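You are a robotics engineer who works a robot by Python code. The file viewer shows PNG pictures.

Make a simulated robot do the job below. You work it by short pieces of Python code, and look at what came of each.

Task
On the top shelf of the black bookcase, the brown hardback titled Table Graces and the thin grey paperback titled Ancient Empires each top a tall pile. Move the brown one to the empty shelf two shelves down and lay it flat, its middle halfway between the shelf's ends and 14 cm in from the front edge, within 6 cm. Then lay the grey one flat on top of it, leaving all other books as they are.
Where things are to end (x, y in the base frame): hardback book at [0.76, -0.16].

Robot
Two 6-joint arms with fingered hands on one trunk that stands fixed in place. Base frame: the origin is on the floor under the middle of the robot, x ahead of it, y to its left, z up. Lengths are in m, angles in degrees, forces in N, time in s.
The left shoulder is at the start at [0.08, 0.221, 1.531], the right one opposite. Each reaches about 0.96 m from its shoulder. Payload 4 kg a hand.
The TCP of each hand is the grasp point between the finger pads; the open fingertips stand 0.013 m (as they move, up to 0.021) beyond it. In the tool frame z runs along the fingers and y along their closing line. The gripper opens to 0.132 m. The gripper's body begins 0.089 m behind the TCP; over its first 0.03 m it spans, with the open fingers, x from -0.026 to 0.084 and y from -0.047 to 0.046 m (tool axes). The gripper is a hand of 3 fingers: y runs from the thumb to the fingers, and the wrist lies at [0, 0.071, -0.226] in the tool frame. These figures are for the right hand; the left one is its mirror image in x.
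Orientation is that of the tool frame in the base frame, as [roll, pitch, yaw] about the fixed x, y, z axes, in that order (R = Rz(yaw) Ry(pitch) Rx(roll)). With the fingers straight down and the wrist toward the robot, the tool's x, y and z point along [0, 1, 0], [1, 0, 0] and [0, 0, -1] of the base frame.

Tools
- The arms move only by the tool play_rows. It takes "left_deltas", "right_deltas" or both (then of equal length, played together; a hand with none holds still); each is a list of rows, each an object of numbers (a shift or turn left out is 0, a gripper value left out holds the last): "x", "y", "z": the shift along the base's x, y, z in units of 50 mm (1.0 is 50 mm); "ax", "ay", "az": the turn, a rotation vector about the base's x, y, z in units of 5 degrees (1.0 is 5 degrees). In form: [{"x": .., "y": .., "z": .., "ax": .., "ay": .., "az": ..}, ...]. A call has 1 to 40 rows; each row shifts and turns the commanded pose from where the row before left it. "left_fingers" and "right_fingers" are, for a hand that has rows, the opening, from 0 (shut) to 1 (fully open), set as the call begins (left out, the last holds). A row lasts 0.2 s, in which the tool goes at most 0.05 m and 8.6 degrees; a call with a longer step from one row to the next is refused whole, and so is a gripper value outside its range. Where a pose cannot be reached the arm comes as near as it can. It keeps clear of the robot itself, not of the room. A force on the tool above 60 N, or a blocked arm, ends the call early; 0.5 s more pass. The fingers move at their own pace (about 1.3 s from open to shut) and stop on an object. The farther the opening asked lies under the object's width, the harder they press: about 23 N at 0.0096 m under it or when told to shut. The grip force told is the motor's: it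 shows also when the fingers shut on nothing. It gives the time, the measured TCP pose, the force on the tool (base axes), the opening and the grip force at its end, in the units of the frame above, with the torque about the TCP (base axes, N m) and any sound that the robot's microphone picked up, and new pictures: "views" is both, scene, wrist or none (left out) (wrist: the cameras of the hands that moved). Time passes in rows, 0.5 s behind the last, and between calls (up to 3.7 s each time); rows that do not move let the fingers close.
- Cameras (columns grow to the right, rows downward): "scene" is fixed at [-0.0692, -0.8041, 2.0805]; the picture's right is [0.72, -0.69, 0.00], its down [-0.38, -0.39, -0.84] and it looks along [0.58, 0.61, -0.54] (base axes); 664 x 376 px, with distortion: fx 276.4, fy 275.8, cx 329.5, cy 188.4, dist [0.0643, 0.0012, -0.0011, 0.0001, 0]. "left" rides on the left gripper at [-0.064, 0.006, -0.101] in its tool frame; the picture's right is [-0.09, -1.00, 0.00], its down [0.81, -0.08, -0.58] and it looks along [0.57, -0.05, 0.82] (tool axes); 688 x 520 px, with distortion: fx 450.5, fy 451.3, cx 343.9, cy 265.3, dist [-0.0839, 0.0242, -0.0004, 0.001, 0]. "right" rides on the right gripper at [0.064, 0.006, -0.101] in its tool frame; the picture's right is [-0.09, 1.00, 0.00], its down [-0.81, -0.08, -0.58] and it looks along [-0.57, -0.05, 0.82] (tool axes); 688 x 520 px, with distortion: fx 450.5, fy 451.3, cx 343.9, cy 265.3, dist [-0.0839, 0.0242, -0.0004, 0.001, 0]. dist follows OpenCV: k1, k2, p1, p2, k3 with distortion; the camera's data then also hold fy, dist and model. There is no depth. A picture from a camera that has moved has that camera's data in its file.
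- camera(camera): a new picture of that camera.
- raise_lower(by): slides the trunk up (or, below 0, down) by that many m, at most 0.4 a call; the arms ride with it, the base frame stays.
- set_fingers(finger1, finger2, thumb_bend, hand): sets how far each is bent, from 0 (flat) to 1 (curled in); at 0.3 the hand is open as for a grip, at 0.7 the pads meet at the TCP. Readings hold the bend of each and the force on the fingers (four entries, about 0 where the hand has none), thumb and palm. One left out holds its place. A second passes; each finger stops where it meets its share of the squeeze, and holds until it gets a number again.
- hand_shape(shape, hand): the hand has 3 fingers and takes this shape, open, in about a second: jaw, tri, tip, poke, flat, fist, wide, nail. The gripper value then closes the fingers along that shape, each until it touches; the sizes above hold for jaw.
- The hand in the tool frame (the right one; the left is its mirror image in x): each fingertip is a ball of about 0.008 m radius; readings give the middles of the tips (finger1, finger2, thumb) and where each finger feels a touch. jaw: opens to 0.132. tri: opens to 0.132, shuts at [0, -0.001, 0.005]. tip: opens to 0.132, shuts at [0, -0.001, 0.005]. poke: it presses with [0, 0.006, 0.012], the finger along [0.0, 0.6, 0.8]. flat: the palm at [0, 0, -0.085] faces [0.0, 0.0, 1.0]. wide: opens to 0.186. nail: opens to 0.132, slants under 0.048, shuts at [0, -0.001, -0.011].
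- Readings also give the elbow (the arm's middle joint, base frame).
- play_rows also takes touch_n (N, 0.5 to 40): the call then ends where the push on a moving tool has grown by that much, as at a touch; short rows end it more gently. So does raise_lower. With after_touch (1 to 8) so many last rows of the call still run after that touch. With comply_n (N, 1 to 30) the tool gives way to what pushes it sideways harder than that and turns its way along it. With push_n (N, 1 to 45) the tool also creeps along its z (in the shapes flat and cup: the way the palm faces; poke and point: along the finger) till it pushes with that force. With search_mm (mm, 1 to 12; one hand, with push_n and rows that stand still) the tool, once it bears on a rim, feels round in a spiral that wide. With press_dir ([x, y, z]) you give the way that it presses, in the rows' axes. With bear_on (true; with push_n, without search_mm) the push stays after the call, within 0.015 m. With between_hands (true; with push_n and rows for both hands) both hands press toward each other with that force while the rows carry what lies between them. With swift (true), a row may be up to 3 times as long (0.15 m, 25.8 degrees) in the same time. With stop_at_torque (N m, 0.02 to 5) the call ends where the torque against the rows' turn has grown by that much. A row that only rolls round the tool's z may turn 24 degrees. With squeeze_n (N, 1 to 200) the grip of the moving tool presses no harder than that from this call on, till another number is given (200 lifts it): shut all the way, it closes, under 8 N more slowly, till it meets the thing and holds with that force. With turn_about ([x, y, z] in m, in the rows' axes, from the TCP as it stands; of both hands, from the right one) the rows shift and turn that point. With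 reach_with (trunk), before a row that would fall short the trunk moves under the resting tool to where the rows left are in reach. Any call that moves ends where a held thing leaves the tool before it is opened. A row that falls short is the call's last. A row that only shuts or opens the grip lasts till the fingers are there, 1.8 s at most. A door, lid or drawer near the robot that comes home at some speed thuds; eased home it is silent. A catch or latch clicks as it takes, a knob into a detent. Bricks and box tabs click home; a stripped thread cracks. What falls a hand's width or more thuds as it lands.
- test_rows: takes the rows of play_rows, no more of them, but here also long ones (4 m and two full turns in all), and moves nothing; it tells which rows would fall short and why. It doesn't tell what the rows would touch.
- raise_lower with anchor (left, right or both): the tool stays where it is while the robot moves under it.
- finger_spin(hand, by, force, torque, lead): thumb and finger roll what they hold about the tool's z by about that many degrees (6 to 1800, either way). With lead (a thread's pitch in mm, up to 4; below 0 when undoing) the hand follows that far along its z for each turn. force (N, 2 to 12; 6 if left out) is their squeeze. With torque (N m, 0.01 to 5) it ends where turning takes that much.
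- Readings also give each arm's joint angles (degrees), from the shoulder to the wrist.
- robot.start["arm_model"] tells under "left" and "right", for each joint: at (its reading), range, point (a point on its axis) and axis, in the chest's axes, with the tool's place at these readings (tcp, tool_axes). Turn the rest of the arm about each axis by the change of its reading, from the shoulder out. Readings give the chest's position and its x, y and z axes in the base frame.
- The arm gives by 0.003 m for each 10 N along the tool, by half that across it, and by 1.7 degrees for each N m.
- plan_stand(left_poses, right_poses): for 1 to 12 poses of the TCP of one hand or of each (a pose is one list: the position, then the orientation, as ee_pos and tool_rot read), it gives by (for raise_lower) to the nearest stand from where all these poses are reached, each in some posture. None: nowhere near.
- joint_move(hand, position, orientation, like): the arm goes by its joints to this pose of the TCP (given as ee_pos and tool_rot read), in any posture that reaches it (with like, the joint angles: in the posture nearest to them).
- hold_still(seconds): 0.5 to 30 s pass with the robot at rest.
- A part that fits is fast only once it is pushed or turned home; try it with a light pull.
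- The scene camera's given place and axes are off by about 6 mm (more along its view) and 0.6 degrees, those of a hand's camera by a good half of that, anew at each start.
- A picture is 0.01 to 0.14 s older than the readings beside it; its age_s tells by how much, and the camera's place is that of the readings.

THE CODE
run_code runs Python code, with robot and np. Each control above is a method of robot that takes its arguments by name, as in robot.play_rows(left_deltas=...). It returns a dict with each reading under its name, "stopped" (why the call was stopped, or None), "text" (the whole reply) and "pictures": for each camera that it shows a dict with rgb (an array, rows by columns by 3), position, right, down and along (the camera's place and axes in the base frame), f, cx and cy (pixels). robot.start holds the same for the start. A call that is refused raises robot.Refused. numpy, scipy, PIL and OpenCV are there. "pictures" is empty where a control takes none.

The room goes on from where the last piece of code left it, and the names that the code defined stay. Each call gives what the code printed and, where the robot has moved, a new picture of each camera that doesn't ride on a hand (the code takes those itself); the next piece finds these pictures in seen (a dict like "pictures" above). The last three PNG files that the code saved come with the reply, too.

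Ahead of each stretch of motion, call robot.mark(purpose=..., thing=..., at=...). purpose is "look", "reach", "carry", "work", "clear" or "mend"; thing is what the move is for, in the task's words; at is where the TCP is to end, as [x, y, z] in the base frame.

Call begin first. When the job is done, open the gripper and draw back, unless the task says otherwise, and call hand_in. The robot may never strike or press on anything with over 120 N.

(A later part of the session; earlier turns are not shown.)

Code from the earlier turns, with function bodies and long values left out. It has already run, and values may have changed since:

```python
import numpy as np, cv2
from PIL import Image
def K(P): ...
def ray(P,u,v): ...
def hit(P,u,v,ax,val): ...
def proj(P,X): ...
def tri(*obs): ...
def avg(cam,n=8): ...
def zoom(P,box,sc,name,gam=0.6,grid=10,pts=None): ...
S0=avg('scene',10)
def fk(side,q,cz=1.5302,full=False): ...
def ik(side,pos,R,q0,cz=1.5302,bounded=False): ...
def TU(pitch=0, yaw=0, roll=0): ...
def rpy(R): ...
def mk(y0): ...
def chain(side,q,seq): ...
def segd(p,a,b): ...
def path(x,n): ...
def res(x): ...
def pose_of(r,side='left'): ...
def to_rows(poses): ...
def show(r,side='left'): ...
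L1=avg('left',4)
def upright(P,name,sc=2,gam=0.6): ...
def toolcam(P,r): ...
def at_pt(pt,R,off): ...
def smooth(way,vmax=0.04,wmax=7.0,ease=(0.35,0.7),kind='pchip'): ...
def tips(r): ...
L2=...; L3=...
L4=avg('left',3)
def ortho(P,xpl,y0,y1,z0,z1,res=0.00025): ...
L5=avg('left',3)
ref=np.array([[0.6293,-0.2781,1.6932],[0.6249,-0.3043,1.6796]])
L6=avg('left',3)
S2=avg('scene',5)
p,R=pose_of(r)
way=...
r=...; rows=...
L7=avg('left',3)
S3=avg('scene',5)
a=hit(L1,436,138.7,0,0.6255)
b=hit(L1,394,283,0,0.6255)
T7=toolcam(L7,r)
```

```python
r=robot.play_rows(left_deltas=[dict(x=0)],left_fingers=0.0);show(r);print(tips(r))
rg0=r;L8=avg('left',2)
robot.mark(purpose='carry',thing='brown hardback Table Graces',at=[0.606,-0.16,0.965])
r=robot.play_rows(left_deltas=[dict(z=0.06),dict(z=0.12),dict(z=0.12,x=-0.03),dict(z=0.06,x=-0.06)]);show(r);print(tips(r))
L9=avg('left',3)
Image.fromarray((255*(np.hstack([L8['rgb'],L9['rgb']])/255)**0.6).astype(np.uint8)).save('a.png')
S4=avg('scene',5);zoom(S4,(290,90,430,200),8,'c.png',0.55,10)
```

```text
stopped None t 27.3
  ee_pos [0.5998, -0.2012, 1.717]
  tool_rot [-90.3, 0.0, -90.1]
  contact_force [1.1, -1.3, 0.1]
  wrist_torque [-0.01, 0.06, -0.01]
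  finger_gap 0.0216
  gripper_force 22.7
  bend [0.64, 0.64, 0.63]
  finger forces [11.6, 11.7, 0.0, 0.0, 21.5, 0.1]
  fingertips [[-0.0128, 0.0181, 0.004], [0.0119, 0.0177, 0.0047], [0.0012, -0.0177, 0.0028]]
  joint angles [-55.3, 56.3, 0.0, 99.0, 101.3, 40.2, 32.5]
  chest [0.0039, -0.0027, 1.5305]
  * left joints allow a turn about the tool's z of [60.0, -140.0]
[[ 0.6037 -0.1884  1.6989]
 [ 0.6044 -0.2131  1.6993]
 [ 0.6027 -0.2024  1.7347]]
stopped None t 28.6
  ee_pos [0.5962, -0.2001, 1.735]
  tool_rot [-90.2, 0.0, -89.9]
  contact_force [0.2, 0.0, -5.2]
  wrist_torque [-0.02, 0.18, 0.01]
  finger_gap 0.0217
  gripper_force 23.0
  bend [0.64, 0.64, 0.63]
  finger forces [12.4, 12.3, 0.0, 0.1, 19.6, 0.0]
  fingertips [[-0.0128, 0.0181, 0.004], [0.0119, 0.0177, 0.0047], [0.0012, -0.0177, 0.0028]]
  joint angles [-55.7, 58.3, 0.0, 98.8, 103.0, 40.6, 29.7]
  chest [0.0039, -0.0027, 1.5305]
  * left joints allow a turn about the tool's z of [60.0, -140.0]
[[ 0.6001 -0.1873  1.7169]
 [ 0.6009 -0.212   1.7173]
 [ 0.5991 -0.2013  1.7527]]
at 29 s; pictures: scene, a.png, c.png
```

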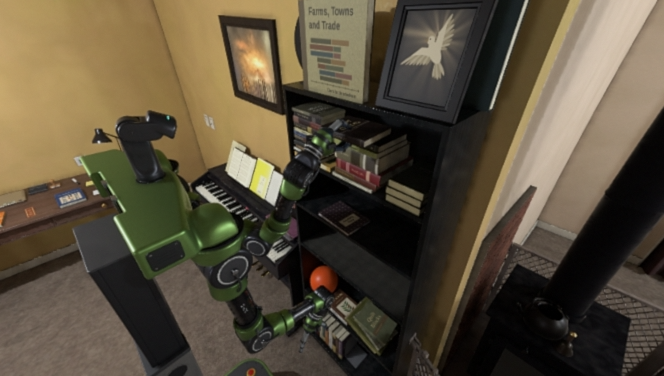

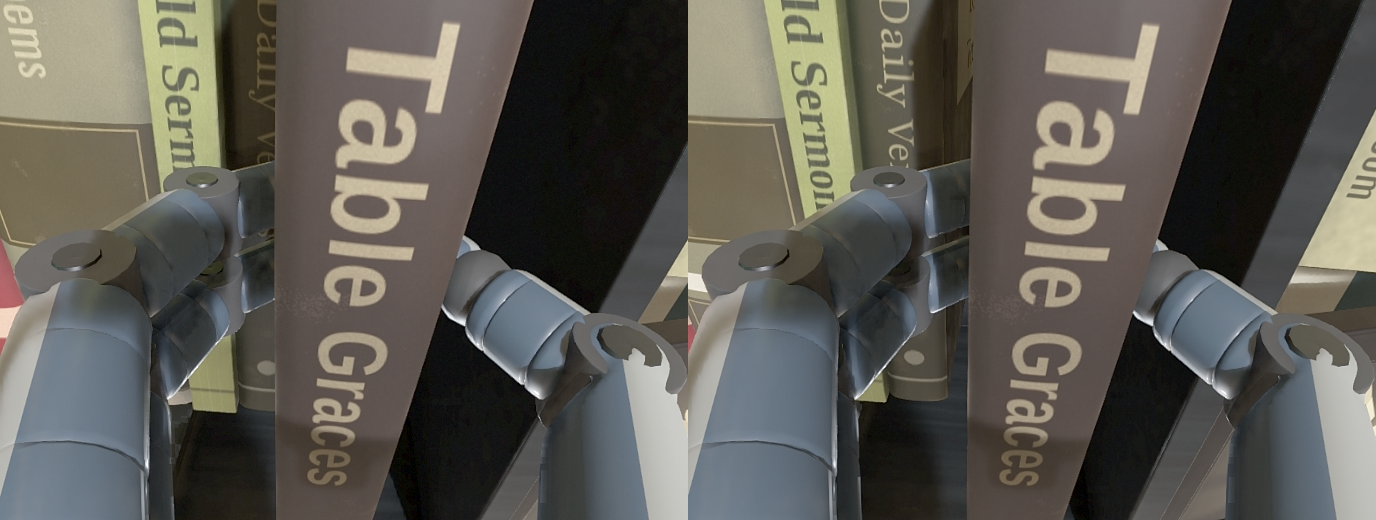

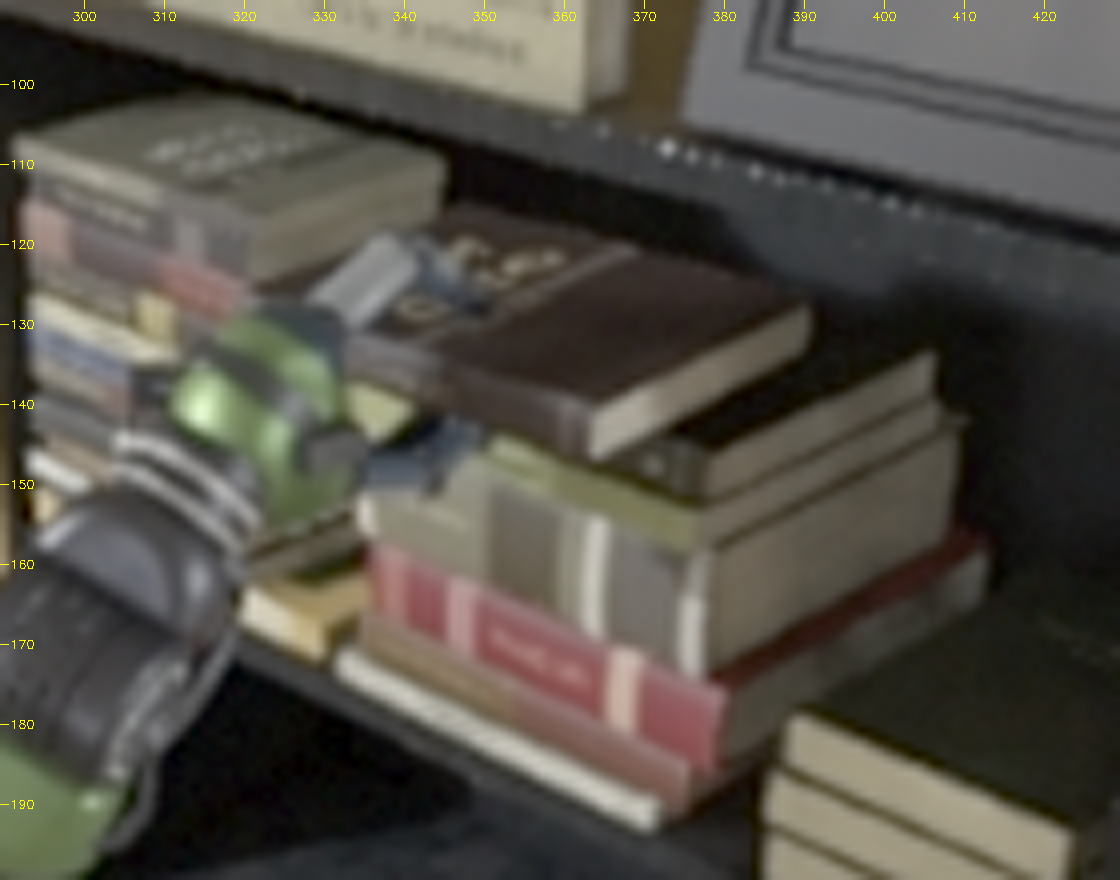

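```python
print('notebook',[hit(S0,*uv,2,1.235).round(3) for uv in [(317.5,213.5),(348,234.5),(369.5,220),(340,200)]])
print('held',[hit(S4,*uv,2,1.7425).round(3) for uv in [(363.3,141.3),(390.3,127.8),(347.5,115)]])
way=[pose_of(r),(np.array([0.53,-0.195,1.738]),TU(0)),(np.array([0.478,-0.188,1.725]),TU(0)),(np.array([0.468,-0.178,1.66]),TU(0)),(np.array([0.468,-0.16,1.39]),TU(0))]
ps=smooth(way,0.035,6,ease=(0.25,0.5,0.8))
print([tuple(p.round(3)[[0,2]]) for p,R in ps])
rows=to_rows(ps);t=robot.test_rows(left_deltas=rows);print(t['text'])
if 'every row is in reach' in t['text']:
    r=robot.play_rows(left_deltas=rows);show(r)
    L10=avg('left',2);upright(L10,'a.png',1.3)
```

```text
notebook [array([0.63 , 0.014, 1.235]), array([ 0.628, -0.193,  1.235]), array([ 0.776, -0.195,  1.235]), array([0.792, 0.018, 1.235])]
held [array([ 0.545, -0.309,  1.742]), array([ 0.696, -0.298,  1.742]), array([ 0.69 , -0.107,  1.742])]
[(np.float64(0.596), np.float64(1.735)), (np.float64(0.588), np.float64(1.736)), (np.float64(0.572), np.float64(1.737)), (np.float64(0.546), np.float64(1.738)), (np.float64(0.514), np.float64(1.737)), (np.float64(0.483), np.float64(1.728)), (np.float64(0.471), np.float64(1.7)), (np.float64(0.468), np.float64(1.668)), (np.float64(0.468), np.float64(1.635)), (np.float64(0.468), np.float64(1.603)), (np.float64(0.468), np.float64(1.57)), (np.float64(0.468), np.float64(1.538)), (np.float64(0.468), np.float64(1.506)), (np.float64(0.468), np.float64(1.473)), (np.float64(0.468), np.float64(1.44)), (np.float64(0.468), np.float64(1.414)), (np.float64(0.468), np.float64(1.398)), (np.float64(0.468), np.float64(1.39))]
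every row is in reach
left fingertips at the last pose, as now bent (base frame): [[0.473, -0.148, 1.372], [0.472, -0.172, 1.372], [0.47, -0.16, 1.408]]
stopped None t 32.9
  ee_pos [0.4656, -0.1597, 1.3904]
  tool_rot [-89.8, 0.1, -89.8]
  contact_force [0.6, 0.6, -5.7]
  wrist_torque [0.0, 0.17, 0.02]
  finger_gap 0.0214
  gripper_force 22.6
  bend [0.65, 0.65, 0.63]
  finger forces [12.7, 12.8, 0.1, 0.1, 20.2, 0.1]
  fingertips [[-0.0123, 0.0166, 0.0039], [0.0127, 0.017, 0.0041], [0.0, -0.0184, 0.0037]]
  joint angles [-67.3, 9.9, 0.0, 112.5, 61.1, 53.5, 75.6]
  chest [0.002, -0.0017, 1.5297]
  * left joints allow a turn about the tool's z of [200.0, -130.0]
at 33 s; pictures: scene, a.png
```

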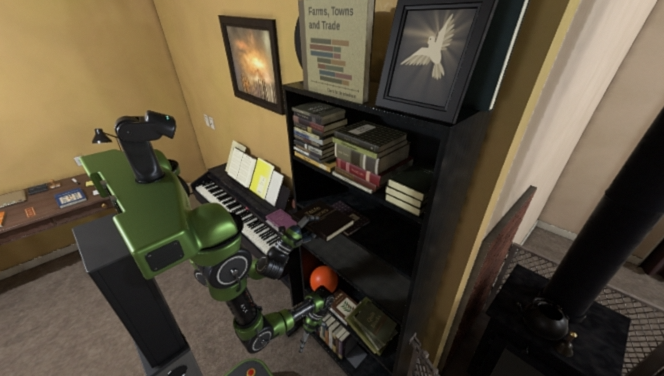

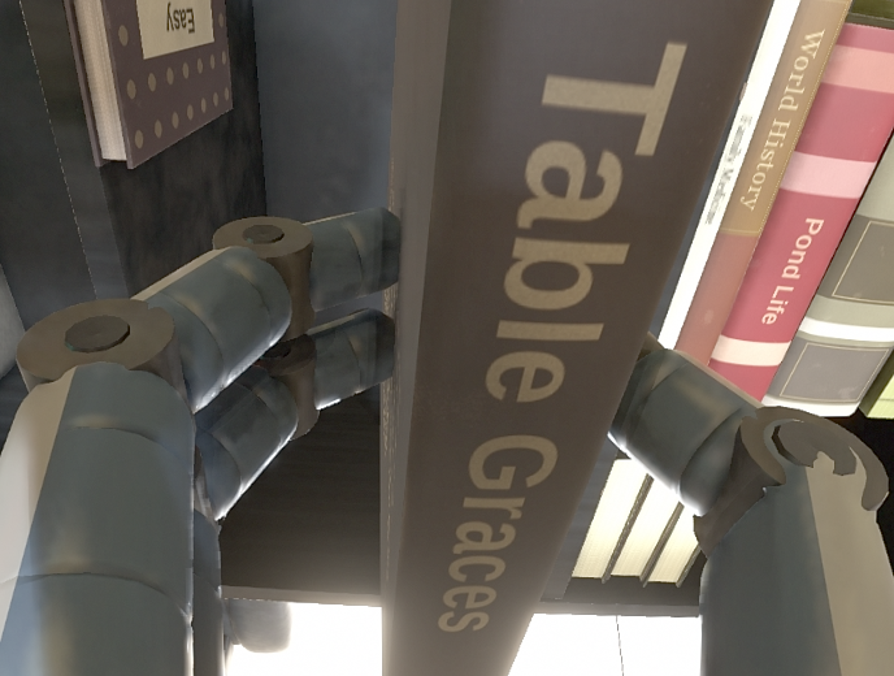

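```python
r10=r
r=robot.raise_lower(by=-0.34);show(r)
print(r['right_ee_pos'],r['right_contact_force'])
L11=avg('left',3);zoom(L11,(0,0,688,520),2,'a.png',0.5,20)
S5=avg('scene',6);zoom(S5,(240,210,420,350),7,'c.png',0.5,10)
```

```text
stopped None t 37.6
  ee_pos [0.4669, -0.1595, 1.0504]
  tool_rot [-89.9, 0.1, -89.8]
  contact_force [0.4, 0.4, -5.8]
  wrist_torque [0.01, 0.17, 0.02]
  finger_gap 0.0214
  gripper_force 23.1
  bend [0.65, 0.65, 0.64]
  finger forces [12.8, 12.8, 0.0, 0.0, 20.2, 0.0]
  fingertips [[-0.0123, 0.0166, 0.0039], [0.0127, 0.017, 0.0041], [0.0, -0.0184, 0.0037]]
  joint angles [-67.2, 9.9, 0.0, 112.4, 61.1, 53.5, 75.9]
  chest [0.0034, -0.0009, 1.1928]
[0.3628, -0.2207, 0.4622] [0.7, -0.5, -0.2]
at 38 s; pictures: scene, a.png, c.png
```

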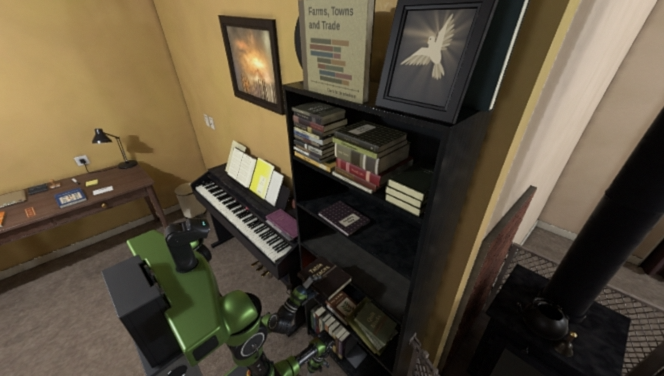

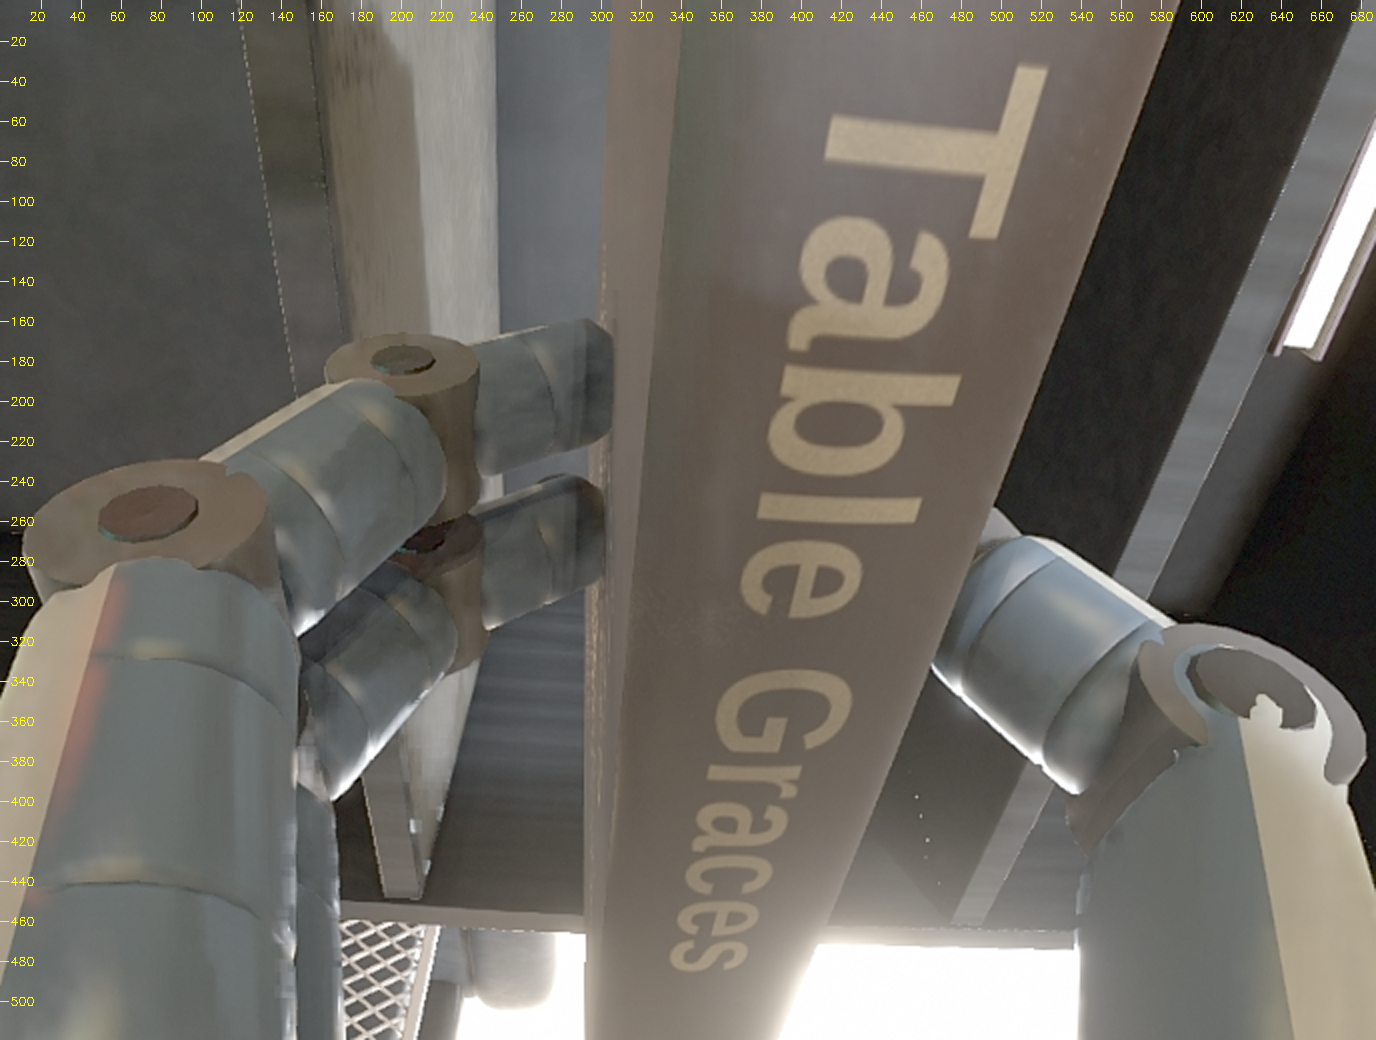

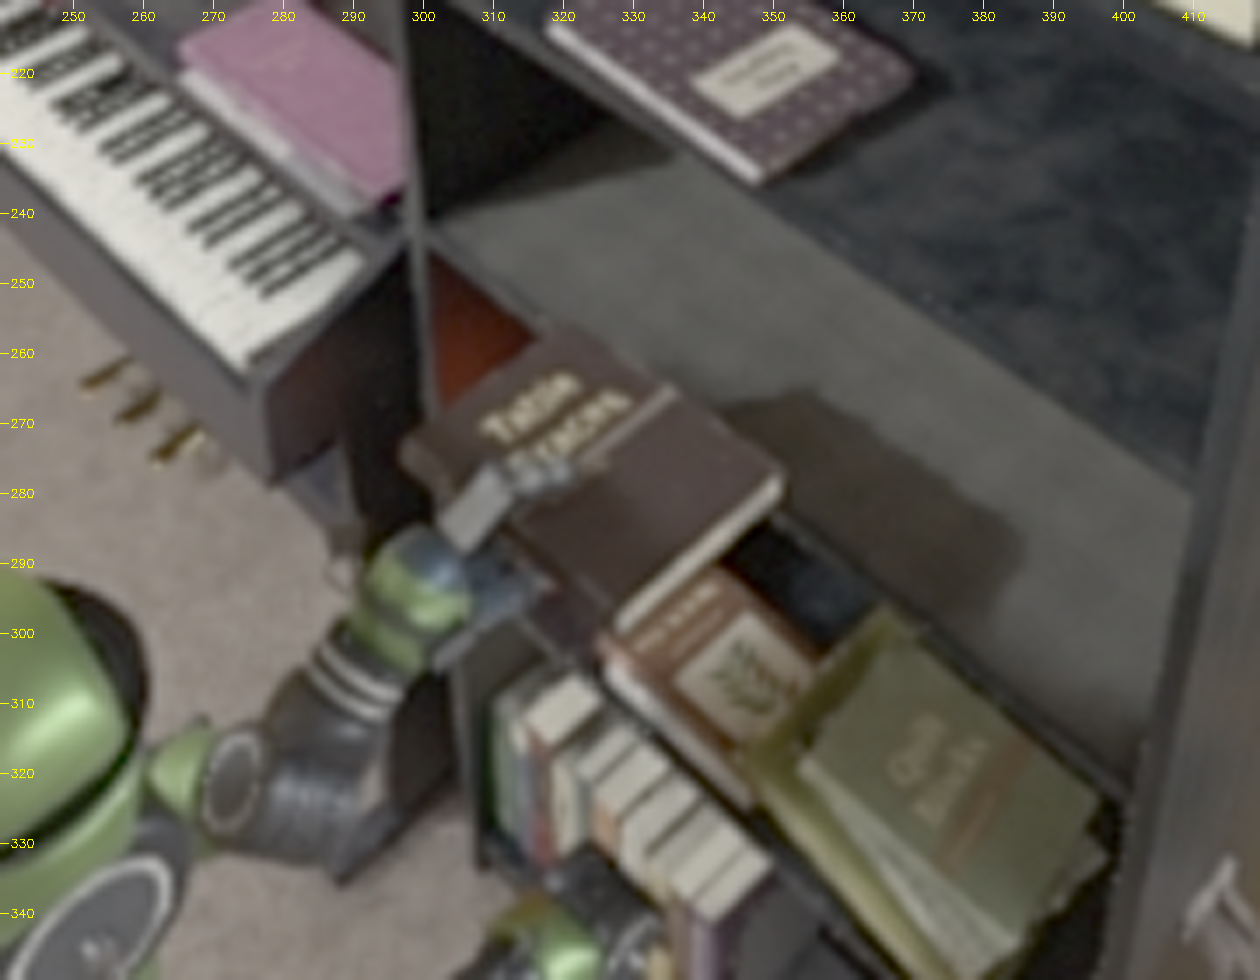

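```python
r11=r
def edge_plane(P,a,b):
    o,d1=ray(P,*a);_,d2=ray(P,*b);n=np.cross(d1,d2);n/=np.linalg.norm(n);return n,n@o
def line_xz(y,*obs):
    A=[];b=[]
    for P,u,v in obs:
        n,c=edge_plane(P,u,v);A.append([n[0],n[2]]);b.append(c-n[1]*y)
    return np.linalg.lstsq(np.array(A),np.array(b),rcond=None)[0]
print('shelf2 lower front edge',line_xz(-0.2,(L10,(34/1.3,0),(92/1.3,295/1.3)),(L11,(674,15),(556,284))))
print('notebook corner',tri((L10,98/1.3,167/1.3),(L11,633.5,176.5)))
for x_ in (0.62,0.625):
    print(x_,[hit(L11,u,v,0,x_).round(4) for u,v in [(155,0),(172,165),(120,0),(147,198)]])
# sag
for P_,r_ in ((L8,rg0),(L9,None),(L11,r11)):
    pass
T8=toolcam(L8,rg0);T11=toolcam(L11,r11)
a8=hit(T8,458,26,2,-0.0475);b8=hit(T8,322,486,2,-0.0445);a11=hit(T11,523,33,2,-0.0455);b11=hit(T11,348,485,2,-0.0435)
print(a8,b8,a11,b11,np.degrees((a11[1]+b11[1]-a8[1]-b8[1])/2/0.05))
```

```text
shelf2 lower front edge [0.6227 1.2181]
notebook corner (array([ 0.62  , -0.19  ,  1.2354]), [0.0002, 0.0002])
0.62 [array([ 0.62  , -0.1197,  0.951 ]), array([ 0.62  , -0.2089,  0.9501]), array([ 0.62  , -0.1208,  0.933 ]), array([ 0.62  , -0.2327,  0.9312])]
0.625 [array([ 0.625 , -0.1202,  0.9492]), array([ 0.625 , -0.2111,  0.9482]), array([ 0.625 , -0.1213,  0.9309]), array([ 0.625 , -0.2353,  0.929 ])]
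[-0.0589 -0.0066 -0.0475] [ 0.0387  0.0016 -0.0445] [-0.0594 -0.0145 -0.0455] [ 0.0429 -0.0044 -0.0435] -7.945228067487022
at 38 s; pictures: none, as the robot has not moved
```

```python
robot.mark(purpose='carry',thing='brown hardback Table Graces',at=[0.605,-0.16,0.963])
way=[pose_of(r),(np.array([0.53,-0.16,1.015]),TU(-3,-2)),(np.array([0.585,-0.16,0.99]),TU(-5,-3)),(np.array([0.605,-0.16,0.976]),TU(-5,-3))]
ps=smooth(way,0.028,5,ease=(0.3,0.6));rows=to_rows(ps);t=robot.test_rows(left_deltas=rows+[dict(z=-0.3)]);print(len(rows),t['text'])
if 'every row is in reach' in t['text']:
    r=robot.play_rows(left_deltas=rows);show(r);print(tips(r))
    if r['stopped'] is None:
        p,R=pose_of(r);n=6
        r=robot.play_rows(left_deltas=[dict(x=(0.605-p[0])/0.05/n,z=(0.959-p[2])/0.05/n)]*n,touch_n=5);show(r);print(tips(r))
    L12=avg('left',3);zoom(L12,(0,0,688,520),2,'a.png',0.5,20)
    S6=avg('scene',6);zoom(S6,(280,220,420,340),8,'c.png',0.5,10)
```

```text
8 every row is in reach
left fingertips at the last pose, as now bent (base frame): [[0.612, -0.148, 0.944], [0.61, -0.172, 0.944], [0.608, -0.16, 0.979]]
stopped None t 39.6
  ee_pos [0.6037, -0.1585, 0.9743]
  tool_rot [-84.8, -0.1, -93.5]
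  contact_force [0.6, -0.5, -4.9]
  wrist_torque [0.07, 0.15, -0.01]
  finger_gap 0.0219
  gripper_force 22.5
  bend [0.64, 0.64, 0.64]
  finger forces [13.1, 13.2, 0.0, 0.0, 20.9, 0.0]
  fingertips [[-0.0115, 0.0181, 0.0048], [0.0115, 0.0181, 0.0053], [0.0, -0.0174, 0.0036]]
  joint angles [-50.3, 15.2, 0.0, 88.7, 41.8, 50.5, 113.2]
  chest [0.0031, -0.001, 1.1911]
  * left joints allow a turn about the tool's z of [50.0, -100.0]
[[ 0.6108 -0.1474  0.9567]
 [ 0.6099 -0.1704  0.9568]
 [ 0.6057 -0.1586  0.992 ]]
stopped stopped in row 6 (left hand): the force on the tool changed by as much as was asked; the commanded pose now lies on the row's line, as far along as the tool got t 41.7
  ee_pos [0.6052, -0.1594, 0.9636]
  tool_rot [-84.8, -0.1, -93.4]
  contact_force [-0.6, 0.5, -2.5]
  wrist_torque [0.03, 0.15, 0.05]
  finger_gap 0.0219
  gripper_force 22.7
  bend [0.65, 0.65, 0.63]
  finger forces [12.2, 12.3, 0.0, 0.0, 22.2, 0.0]
  fingertips [[-0.0115, 0.0181, 0.0048], [0.0115, 0.0181, 0.0053], [0.0, -0.0174, 0.0036]]
  joint angles [-50.1, 15.3, 0.0, 86.5, 40.6, 52.0, 115.2]
  chest [0.0026, -0.0009, 1.1911]
  * left joints allow a turn about the tool's z of [50.0, -100.0]
  * stopped in row 6 (left hand) the force on the tool changed by as much as was asked; the commanded pose now lies on the row's line, as far along as the tool got
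[[ 0.6123 -0.1483  0.946 ]
 [ 0.6114 -0.1713  0.9461]
 [ 0.6072 -0.1595  0.9813]]
at 42 s; pictures: scene, a.png, c.png
```

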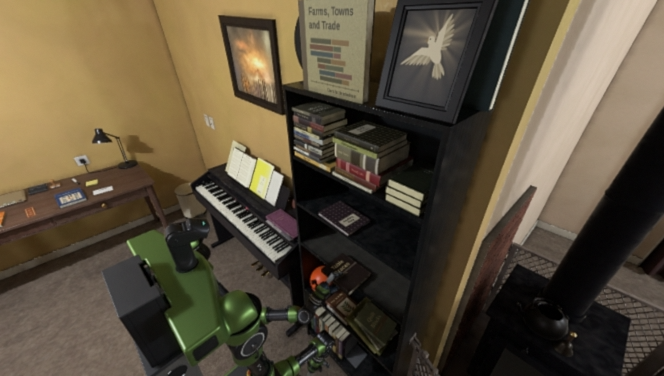

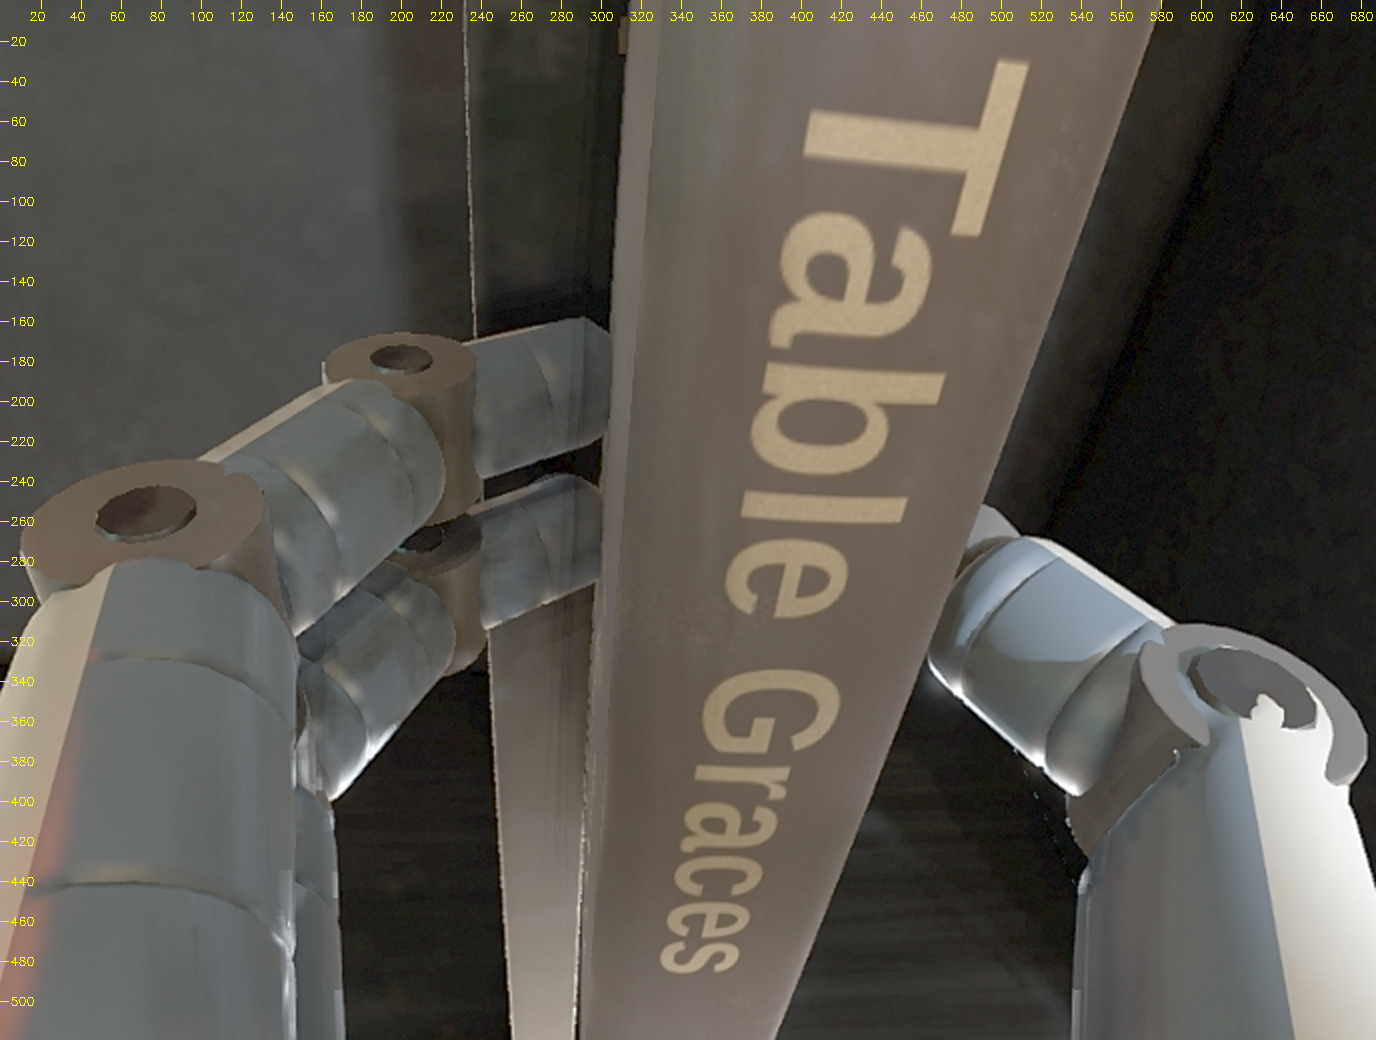

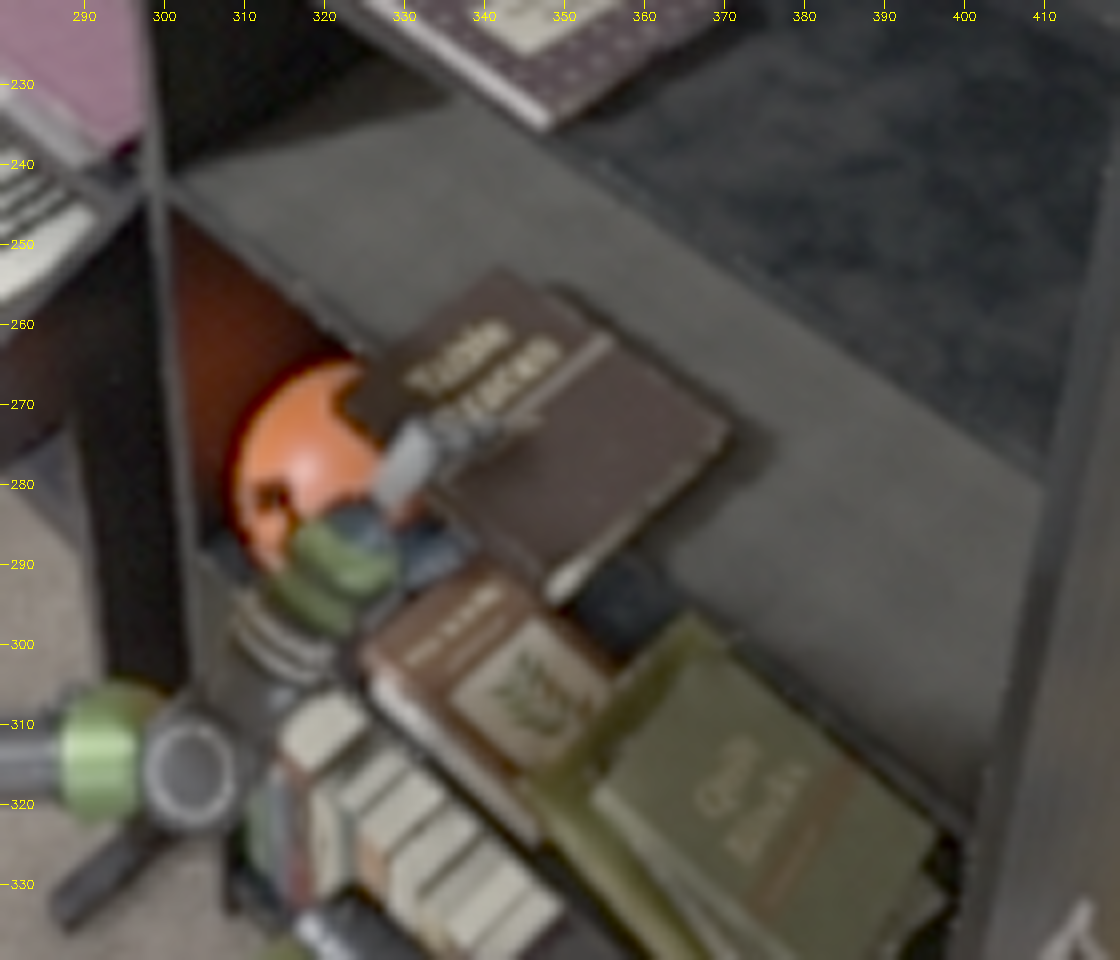

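```python
print('shelf3 lower front edge',line_xz(-0.16,(L12,(231.5,0),(255,515)),(L11,(120,0),(147,198))))
r=robot.play_rows(left_deltas=[dict(x=-0.02,z=-0.02),dict(x=0)],left_fingers=0.32);show(r);print(tips(r))
L13=avg('left',3);zoom(L13,(0,0,688,520),2,'a.png',0.5,20)
for x_ in (0.554,0.558,0.562):
    pass
Image.fromarray(np.vstack([ortho(L13,0.558,-0.28,-0.05,0.92,0.995),ortho(L12,0.558,-0.28,-0.05,0.92,0.995)])).save('b.png')
```

```text
shelf3 lower front edge [0.6154 0.9344]
stopped None t 43.5
  ee_pos [0.6058, -0.1588, 0.9611]
  tool_rot [-84.8, -0.1, -93.4]
  contact_force [-1.0, 1.3, 0.2]
  wrist_torque [0.03, 0.02, 0.01]
  finger_gap 0.0428
  gripper_force 0.1
  bend [0.57, 0.58, 0.57]
  finger forces [0.6, 0.0, 0.1, 0.0, 0.1, 0.1]
  fingertips [[-0.0123, 0.0293, 0.0046], [0.0122, 0.0289, 0.0048], [0.0, -0.0307, 0.0048]]
  joint angles [-50.2, 15.2, 0.0, 86.4, 40.6, 52.1, 115.2]
  chest [0.0035, 0.0002, 1.1918]
  * left joints allow a turn about the tool's z of [50.0, -100.0]
[[ 0.6138 -0.147   0.9323]
 [ 0.6125 -0.1715  0.9328]
 [ 0.6078 -0.1589  0.9921]]
at 43 s; pictures: scene, a.png, b.png
```

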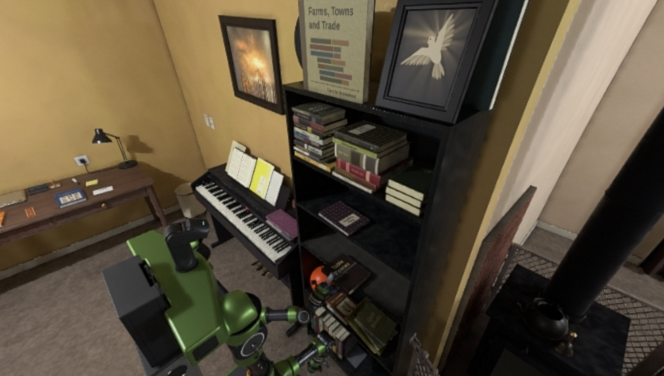

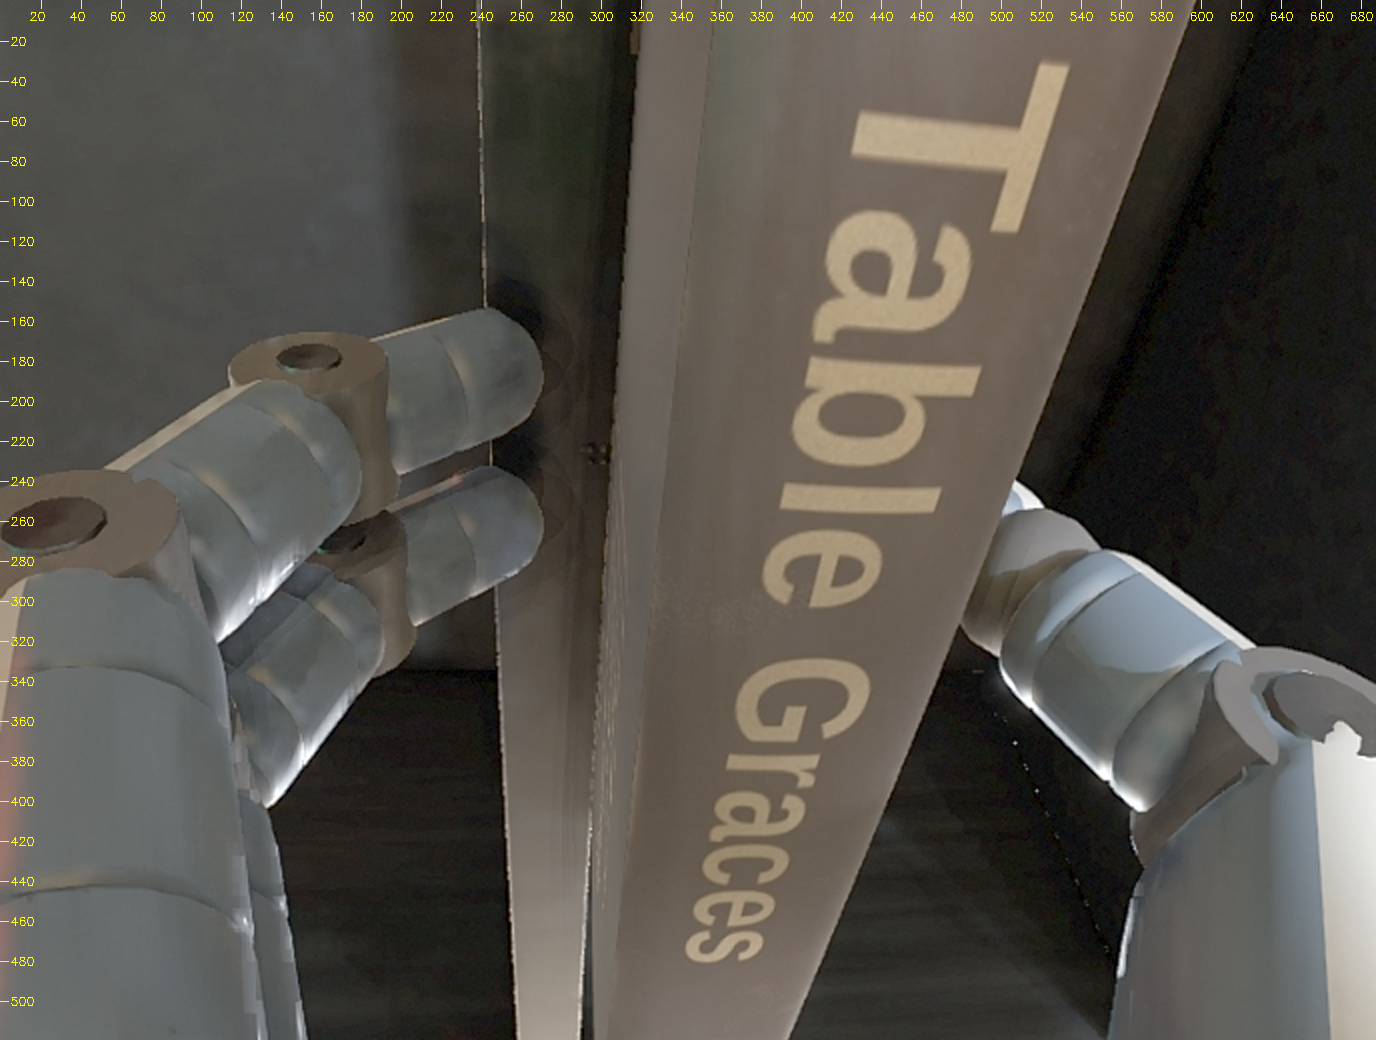

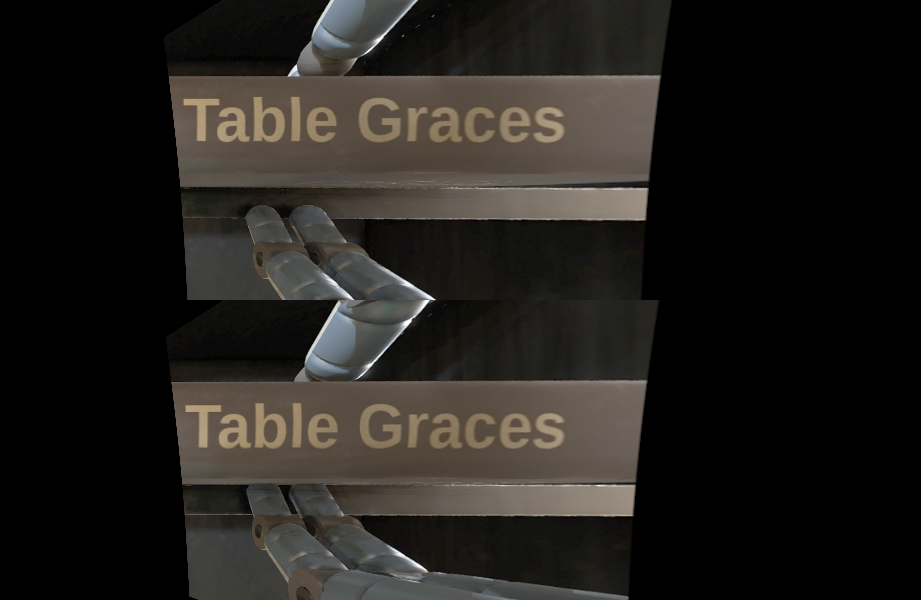

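```python
FT=np.array([0,0.0741,0.0046])
robot.mark(purpose='work',thing='brown hardback Table Graces (slide it in to its place)',at=[float(v) for v in at_pt([0.677,-0.16,0.965],TU(10),FT)[0]])
way=[pose_of(r),at_pt([0.575,-0.16,0.903],TU(-1,-2),FT),at_pt([0.536,-0.16,0.932],TU(6,0),FT),at_pt([0.529,-0.16,0.957],TU(10),FT),at_pt([0.541,-0.16,0.965],TU(10),FT)]
ps=smooth(way,0.022,5,ease=(0.6,))
xs=0.541+np.cumsum([0.006,0.008,0.012]+[0.0145]*6+[0.011,0.008,0.004])
ps+=[at_pt([x_,-0.16,0.965],TU(10),FT) for x_ in xs]
print([tuple((p+R@FT).round(3)[[0,2]].tolist()) for p,R in ps])
rows=to_rows(ps);t=robot.test_rows(left_deltas=rows);print(len(rows),t['text'])
if 'every row is in reach' in t['text']:
    r=robot.play_rows(left_deltas=rows,left_fingers=1.0);show(r);print(tips(r))
    L14=avg('left',3);zoom(L14,(0,0,688,520),2,'a.png',0.5,20)
    S7=avg('scene',6);zoom(S7,(280,200,420,320),8,'c.png',0.5,10)
```

```text
[(0.617, 0.888), (0.604, 0.891), (0.584, 0.899), (0.563, 0.909), (0.544, 0.922), (0.533, 0.94), (0.53, 0.96), (0.541, 0.965), (0.547, 0.965), (0.555, 0.965), (0.567, 0.965), (0.582, 0.965), (0.596, 0.965), (0.61, 0.965), (0.625, 0.965), (0.64, 0.965), (0.654, 0.965), (0.665, 0.965), (0.673, 0.965), (0.677, 0.965)]
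19 every row is in reach
left fingertips at the last pose, as now bent (base frame): [[0.685, -0.149, 1.009], [0.685, -0.173, 1.009], [0.694, -0.161, 1.067]]
stopped None t 47.6
  ee_pos [0.6843, -0.1608, 1.0382]
  tool_rot [-100.1, 0.3, -89.8]
  contact_force [-2.5, -0.7, 0.7]
  wrist_torque [-0.02, 0.15, 0.0]
  finger_gap 0.1307
  gripper_force 0.0
  bend [0.3, 0.3, 0.3]
  finger forces [1.3, 0.9, 0.1, 0.1, 0.0, 0.0]
  fingertips [[-0.0113, 0.0738, 0.0043], [0.0115, 0.0733, 0.0051], [0.0002, -0.0748, 0.0045]]
  joint angles [-46.0, 28.3, 0.0, 90.1, 76.1, 39.9, 80.3]
  chest [0.0036, -0.0, 1.1918]
  * left joints allow a turn about the tool's z of [30.0, -130.0]
[[ 0.6756 -0.1491  0.9648]
 [ 0.6765 -0.1719  0.9651]
 [ 0.7018 -0.1613  1.111 ]]
at 48 s; pictures: scene, a.png, c.png
```

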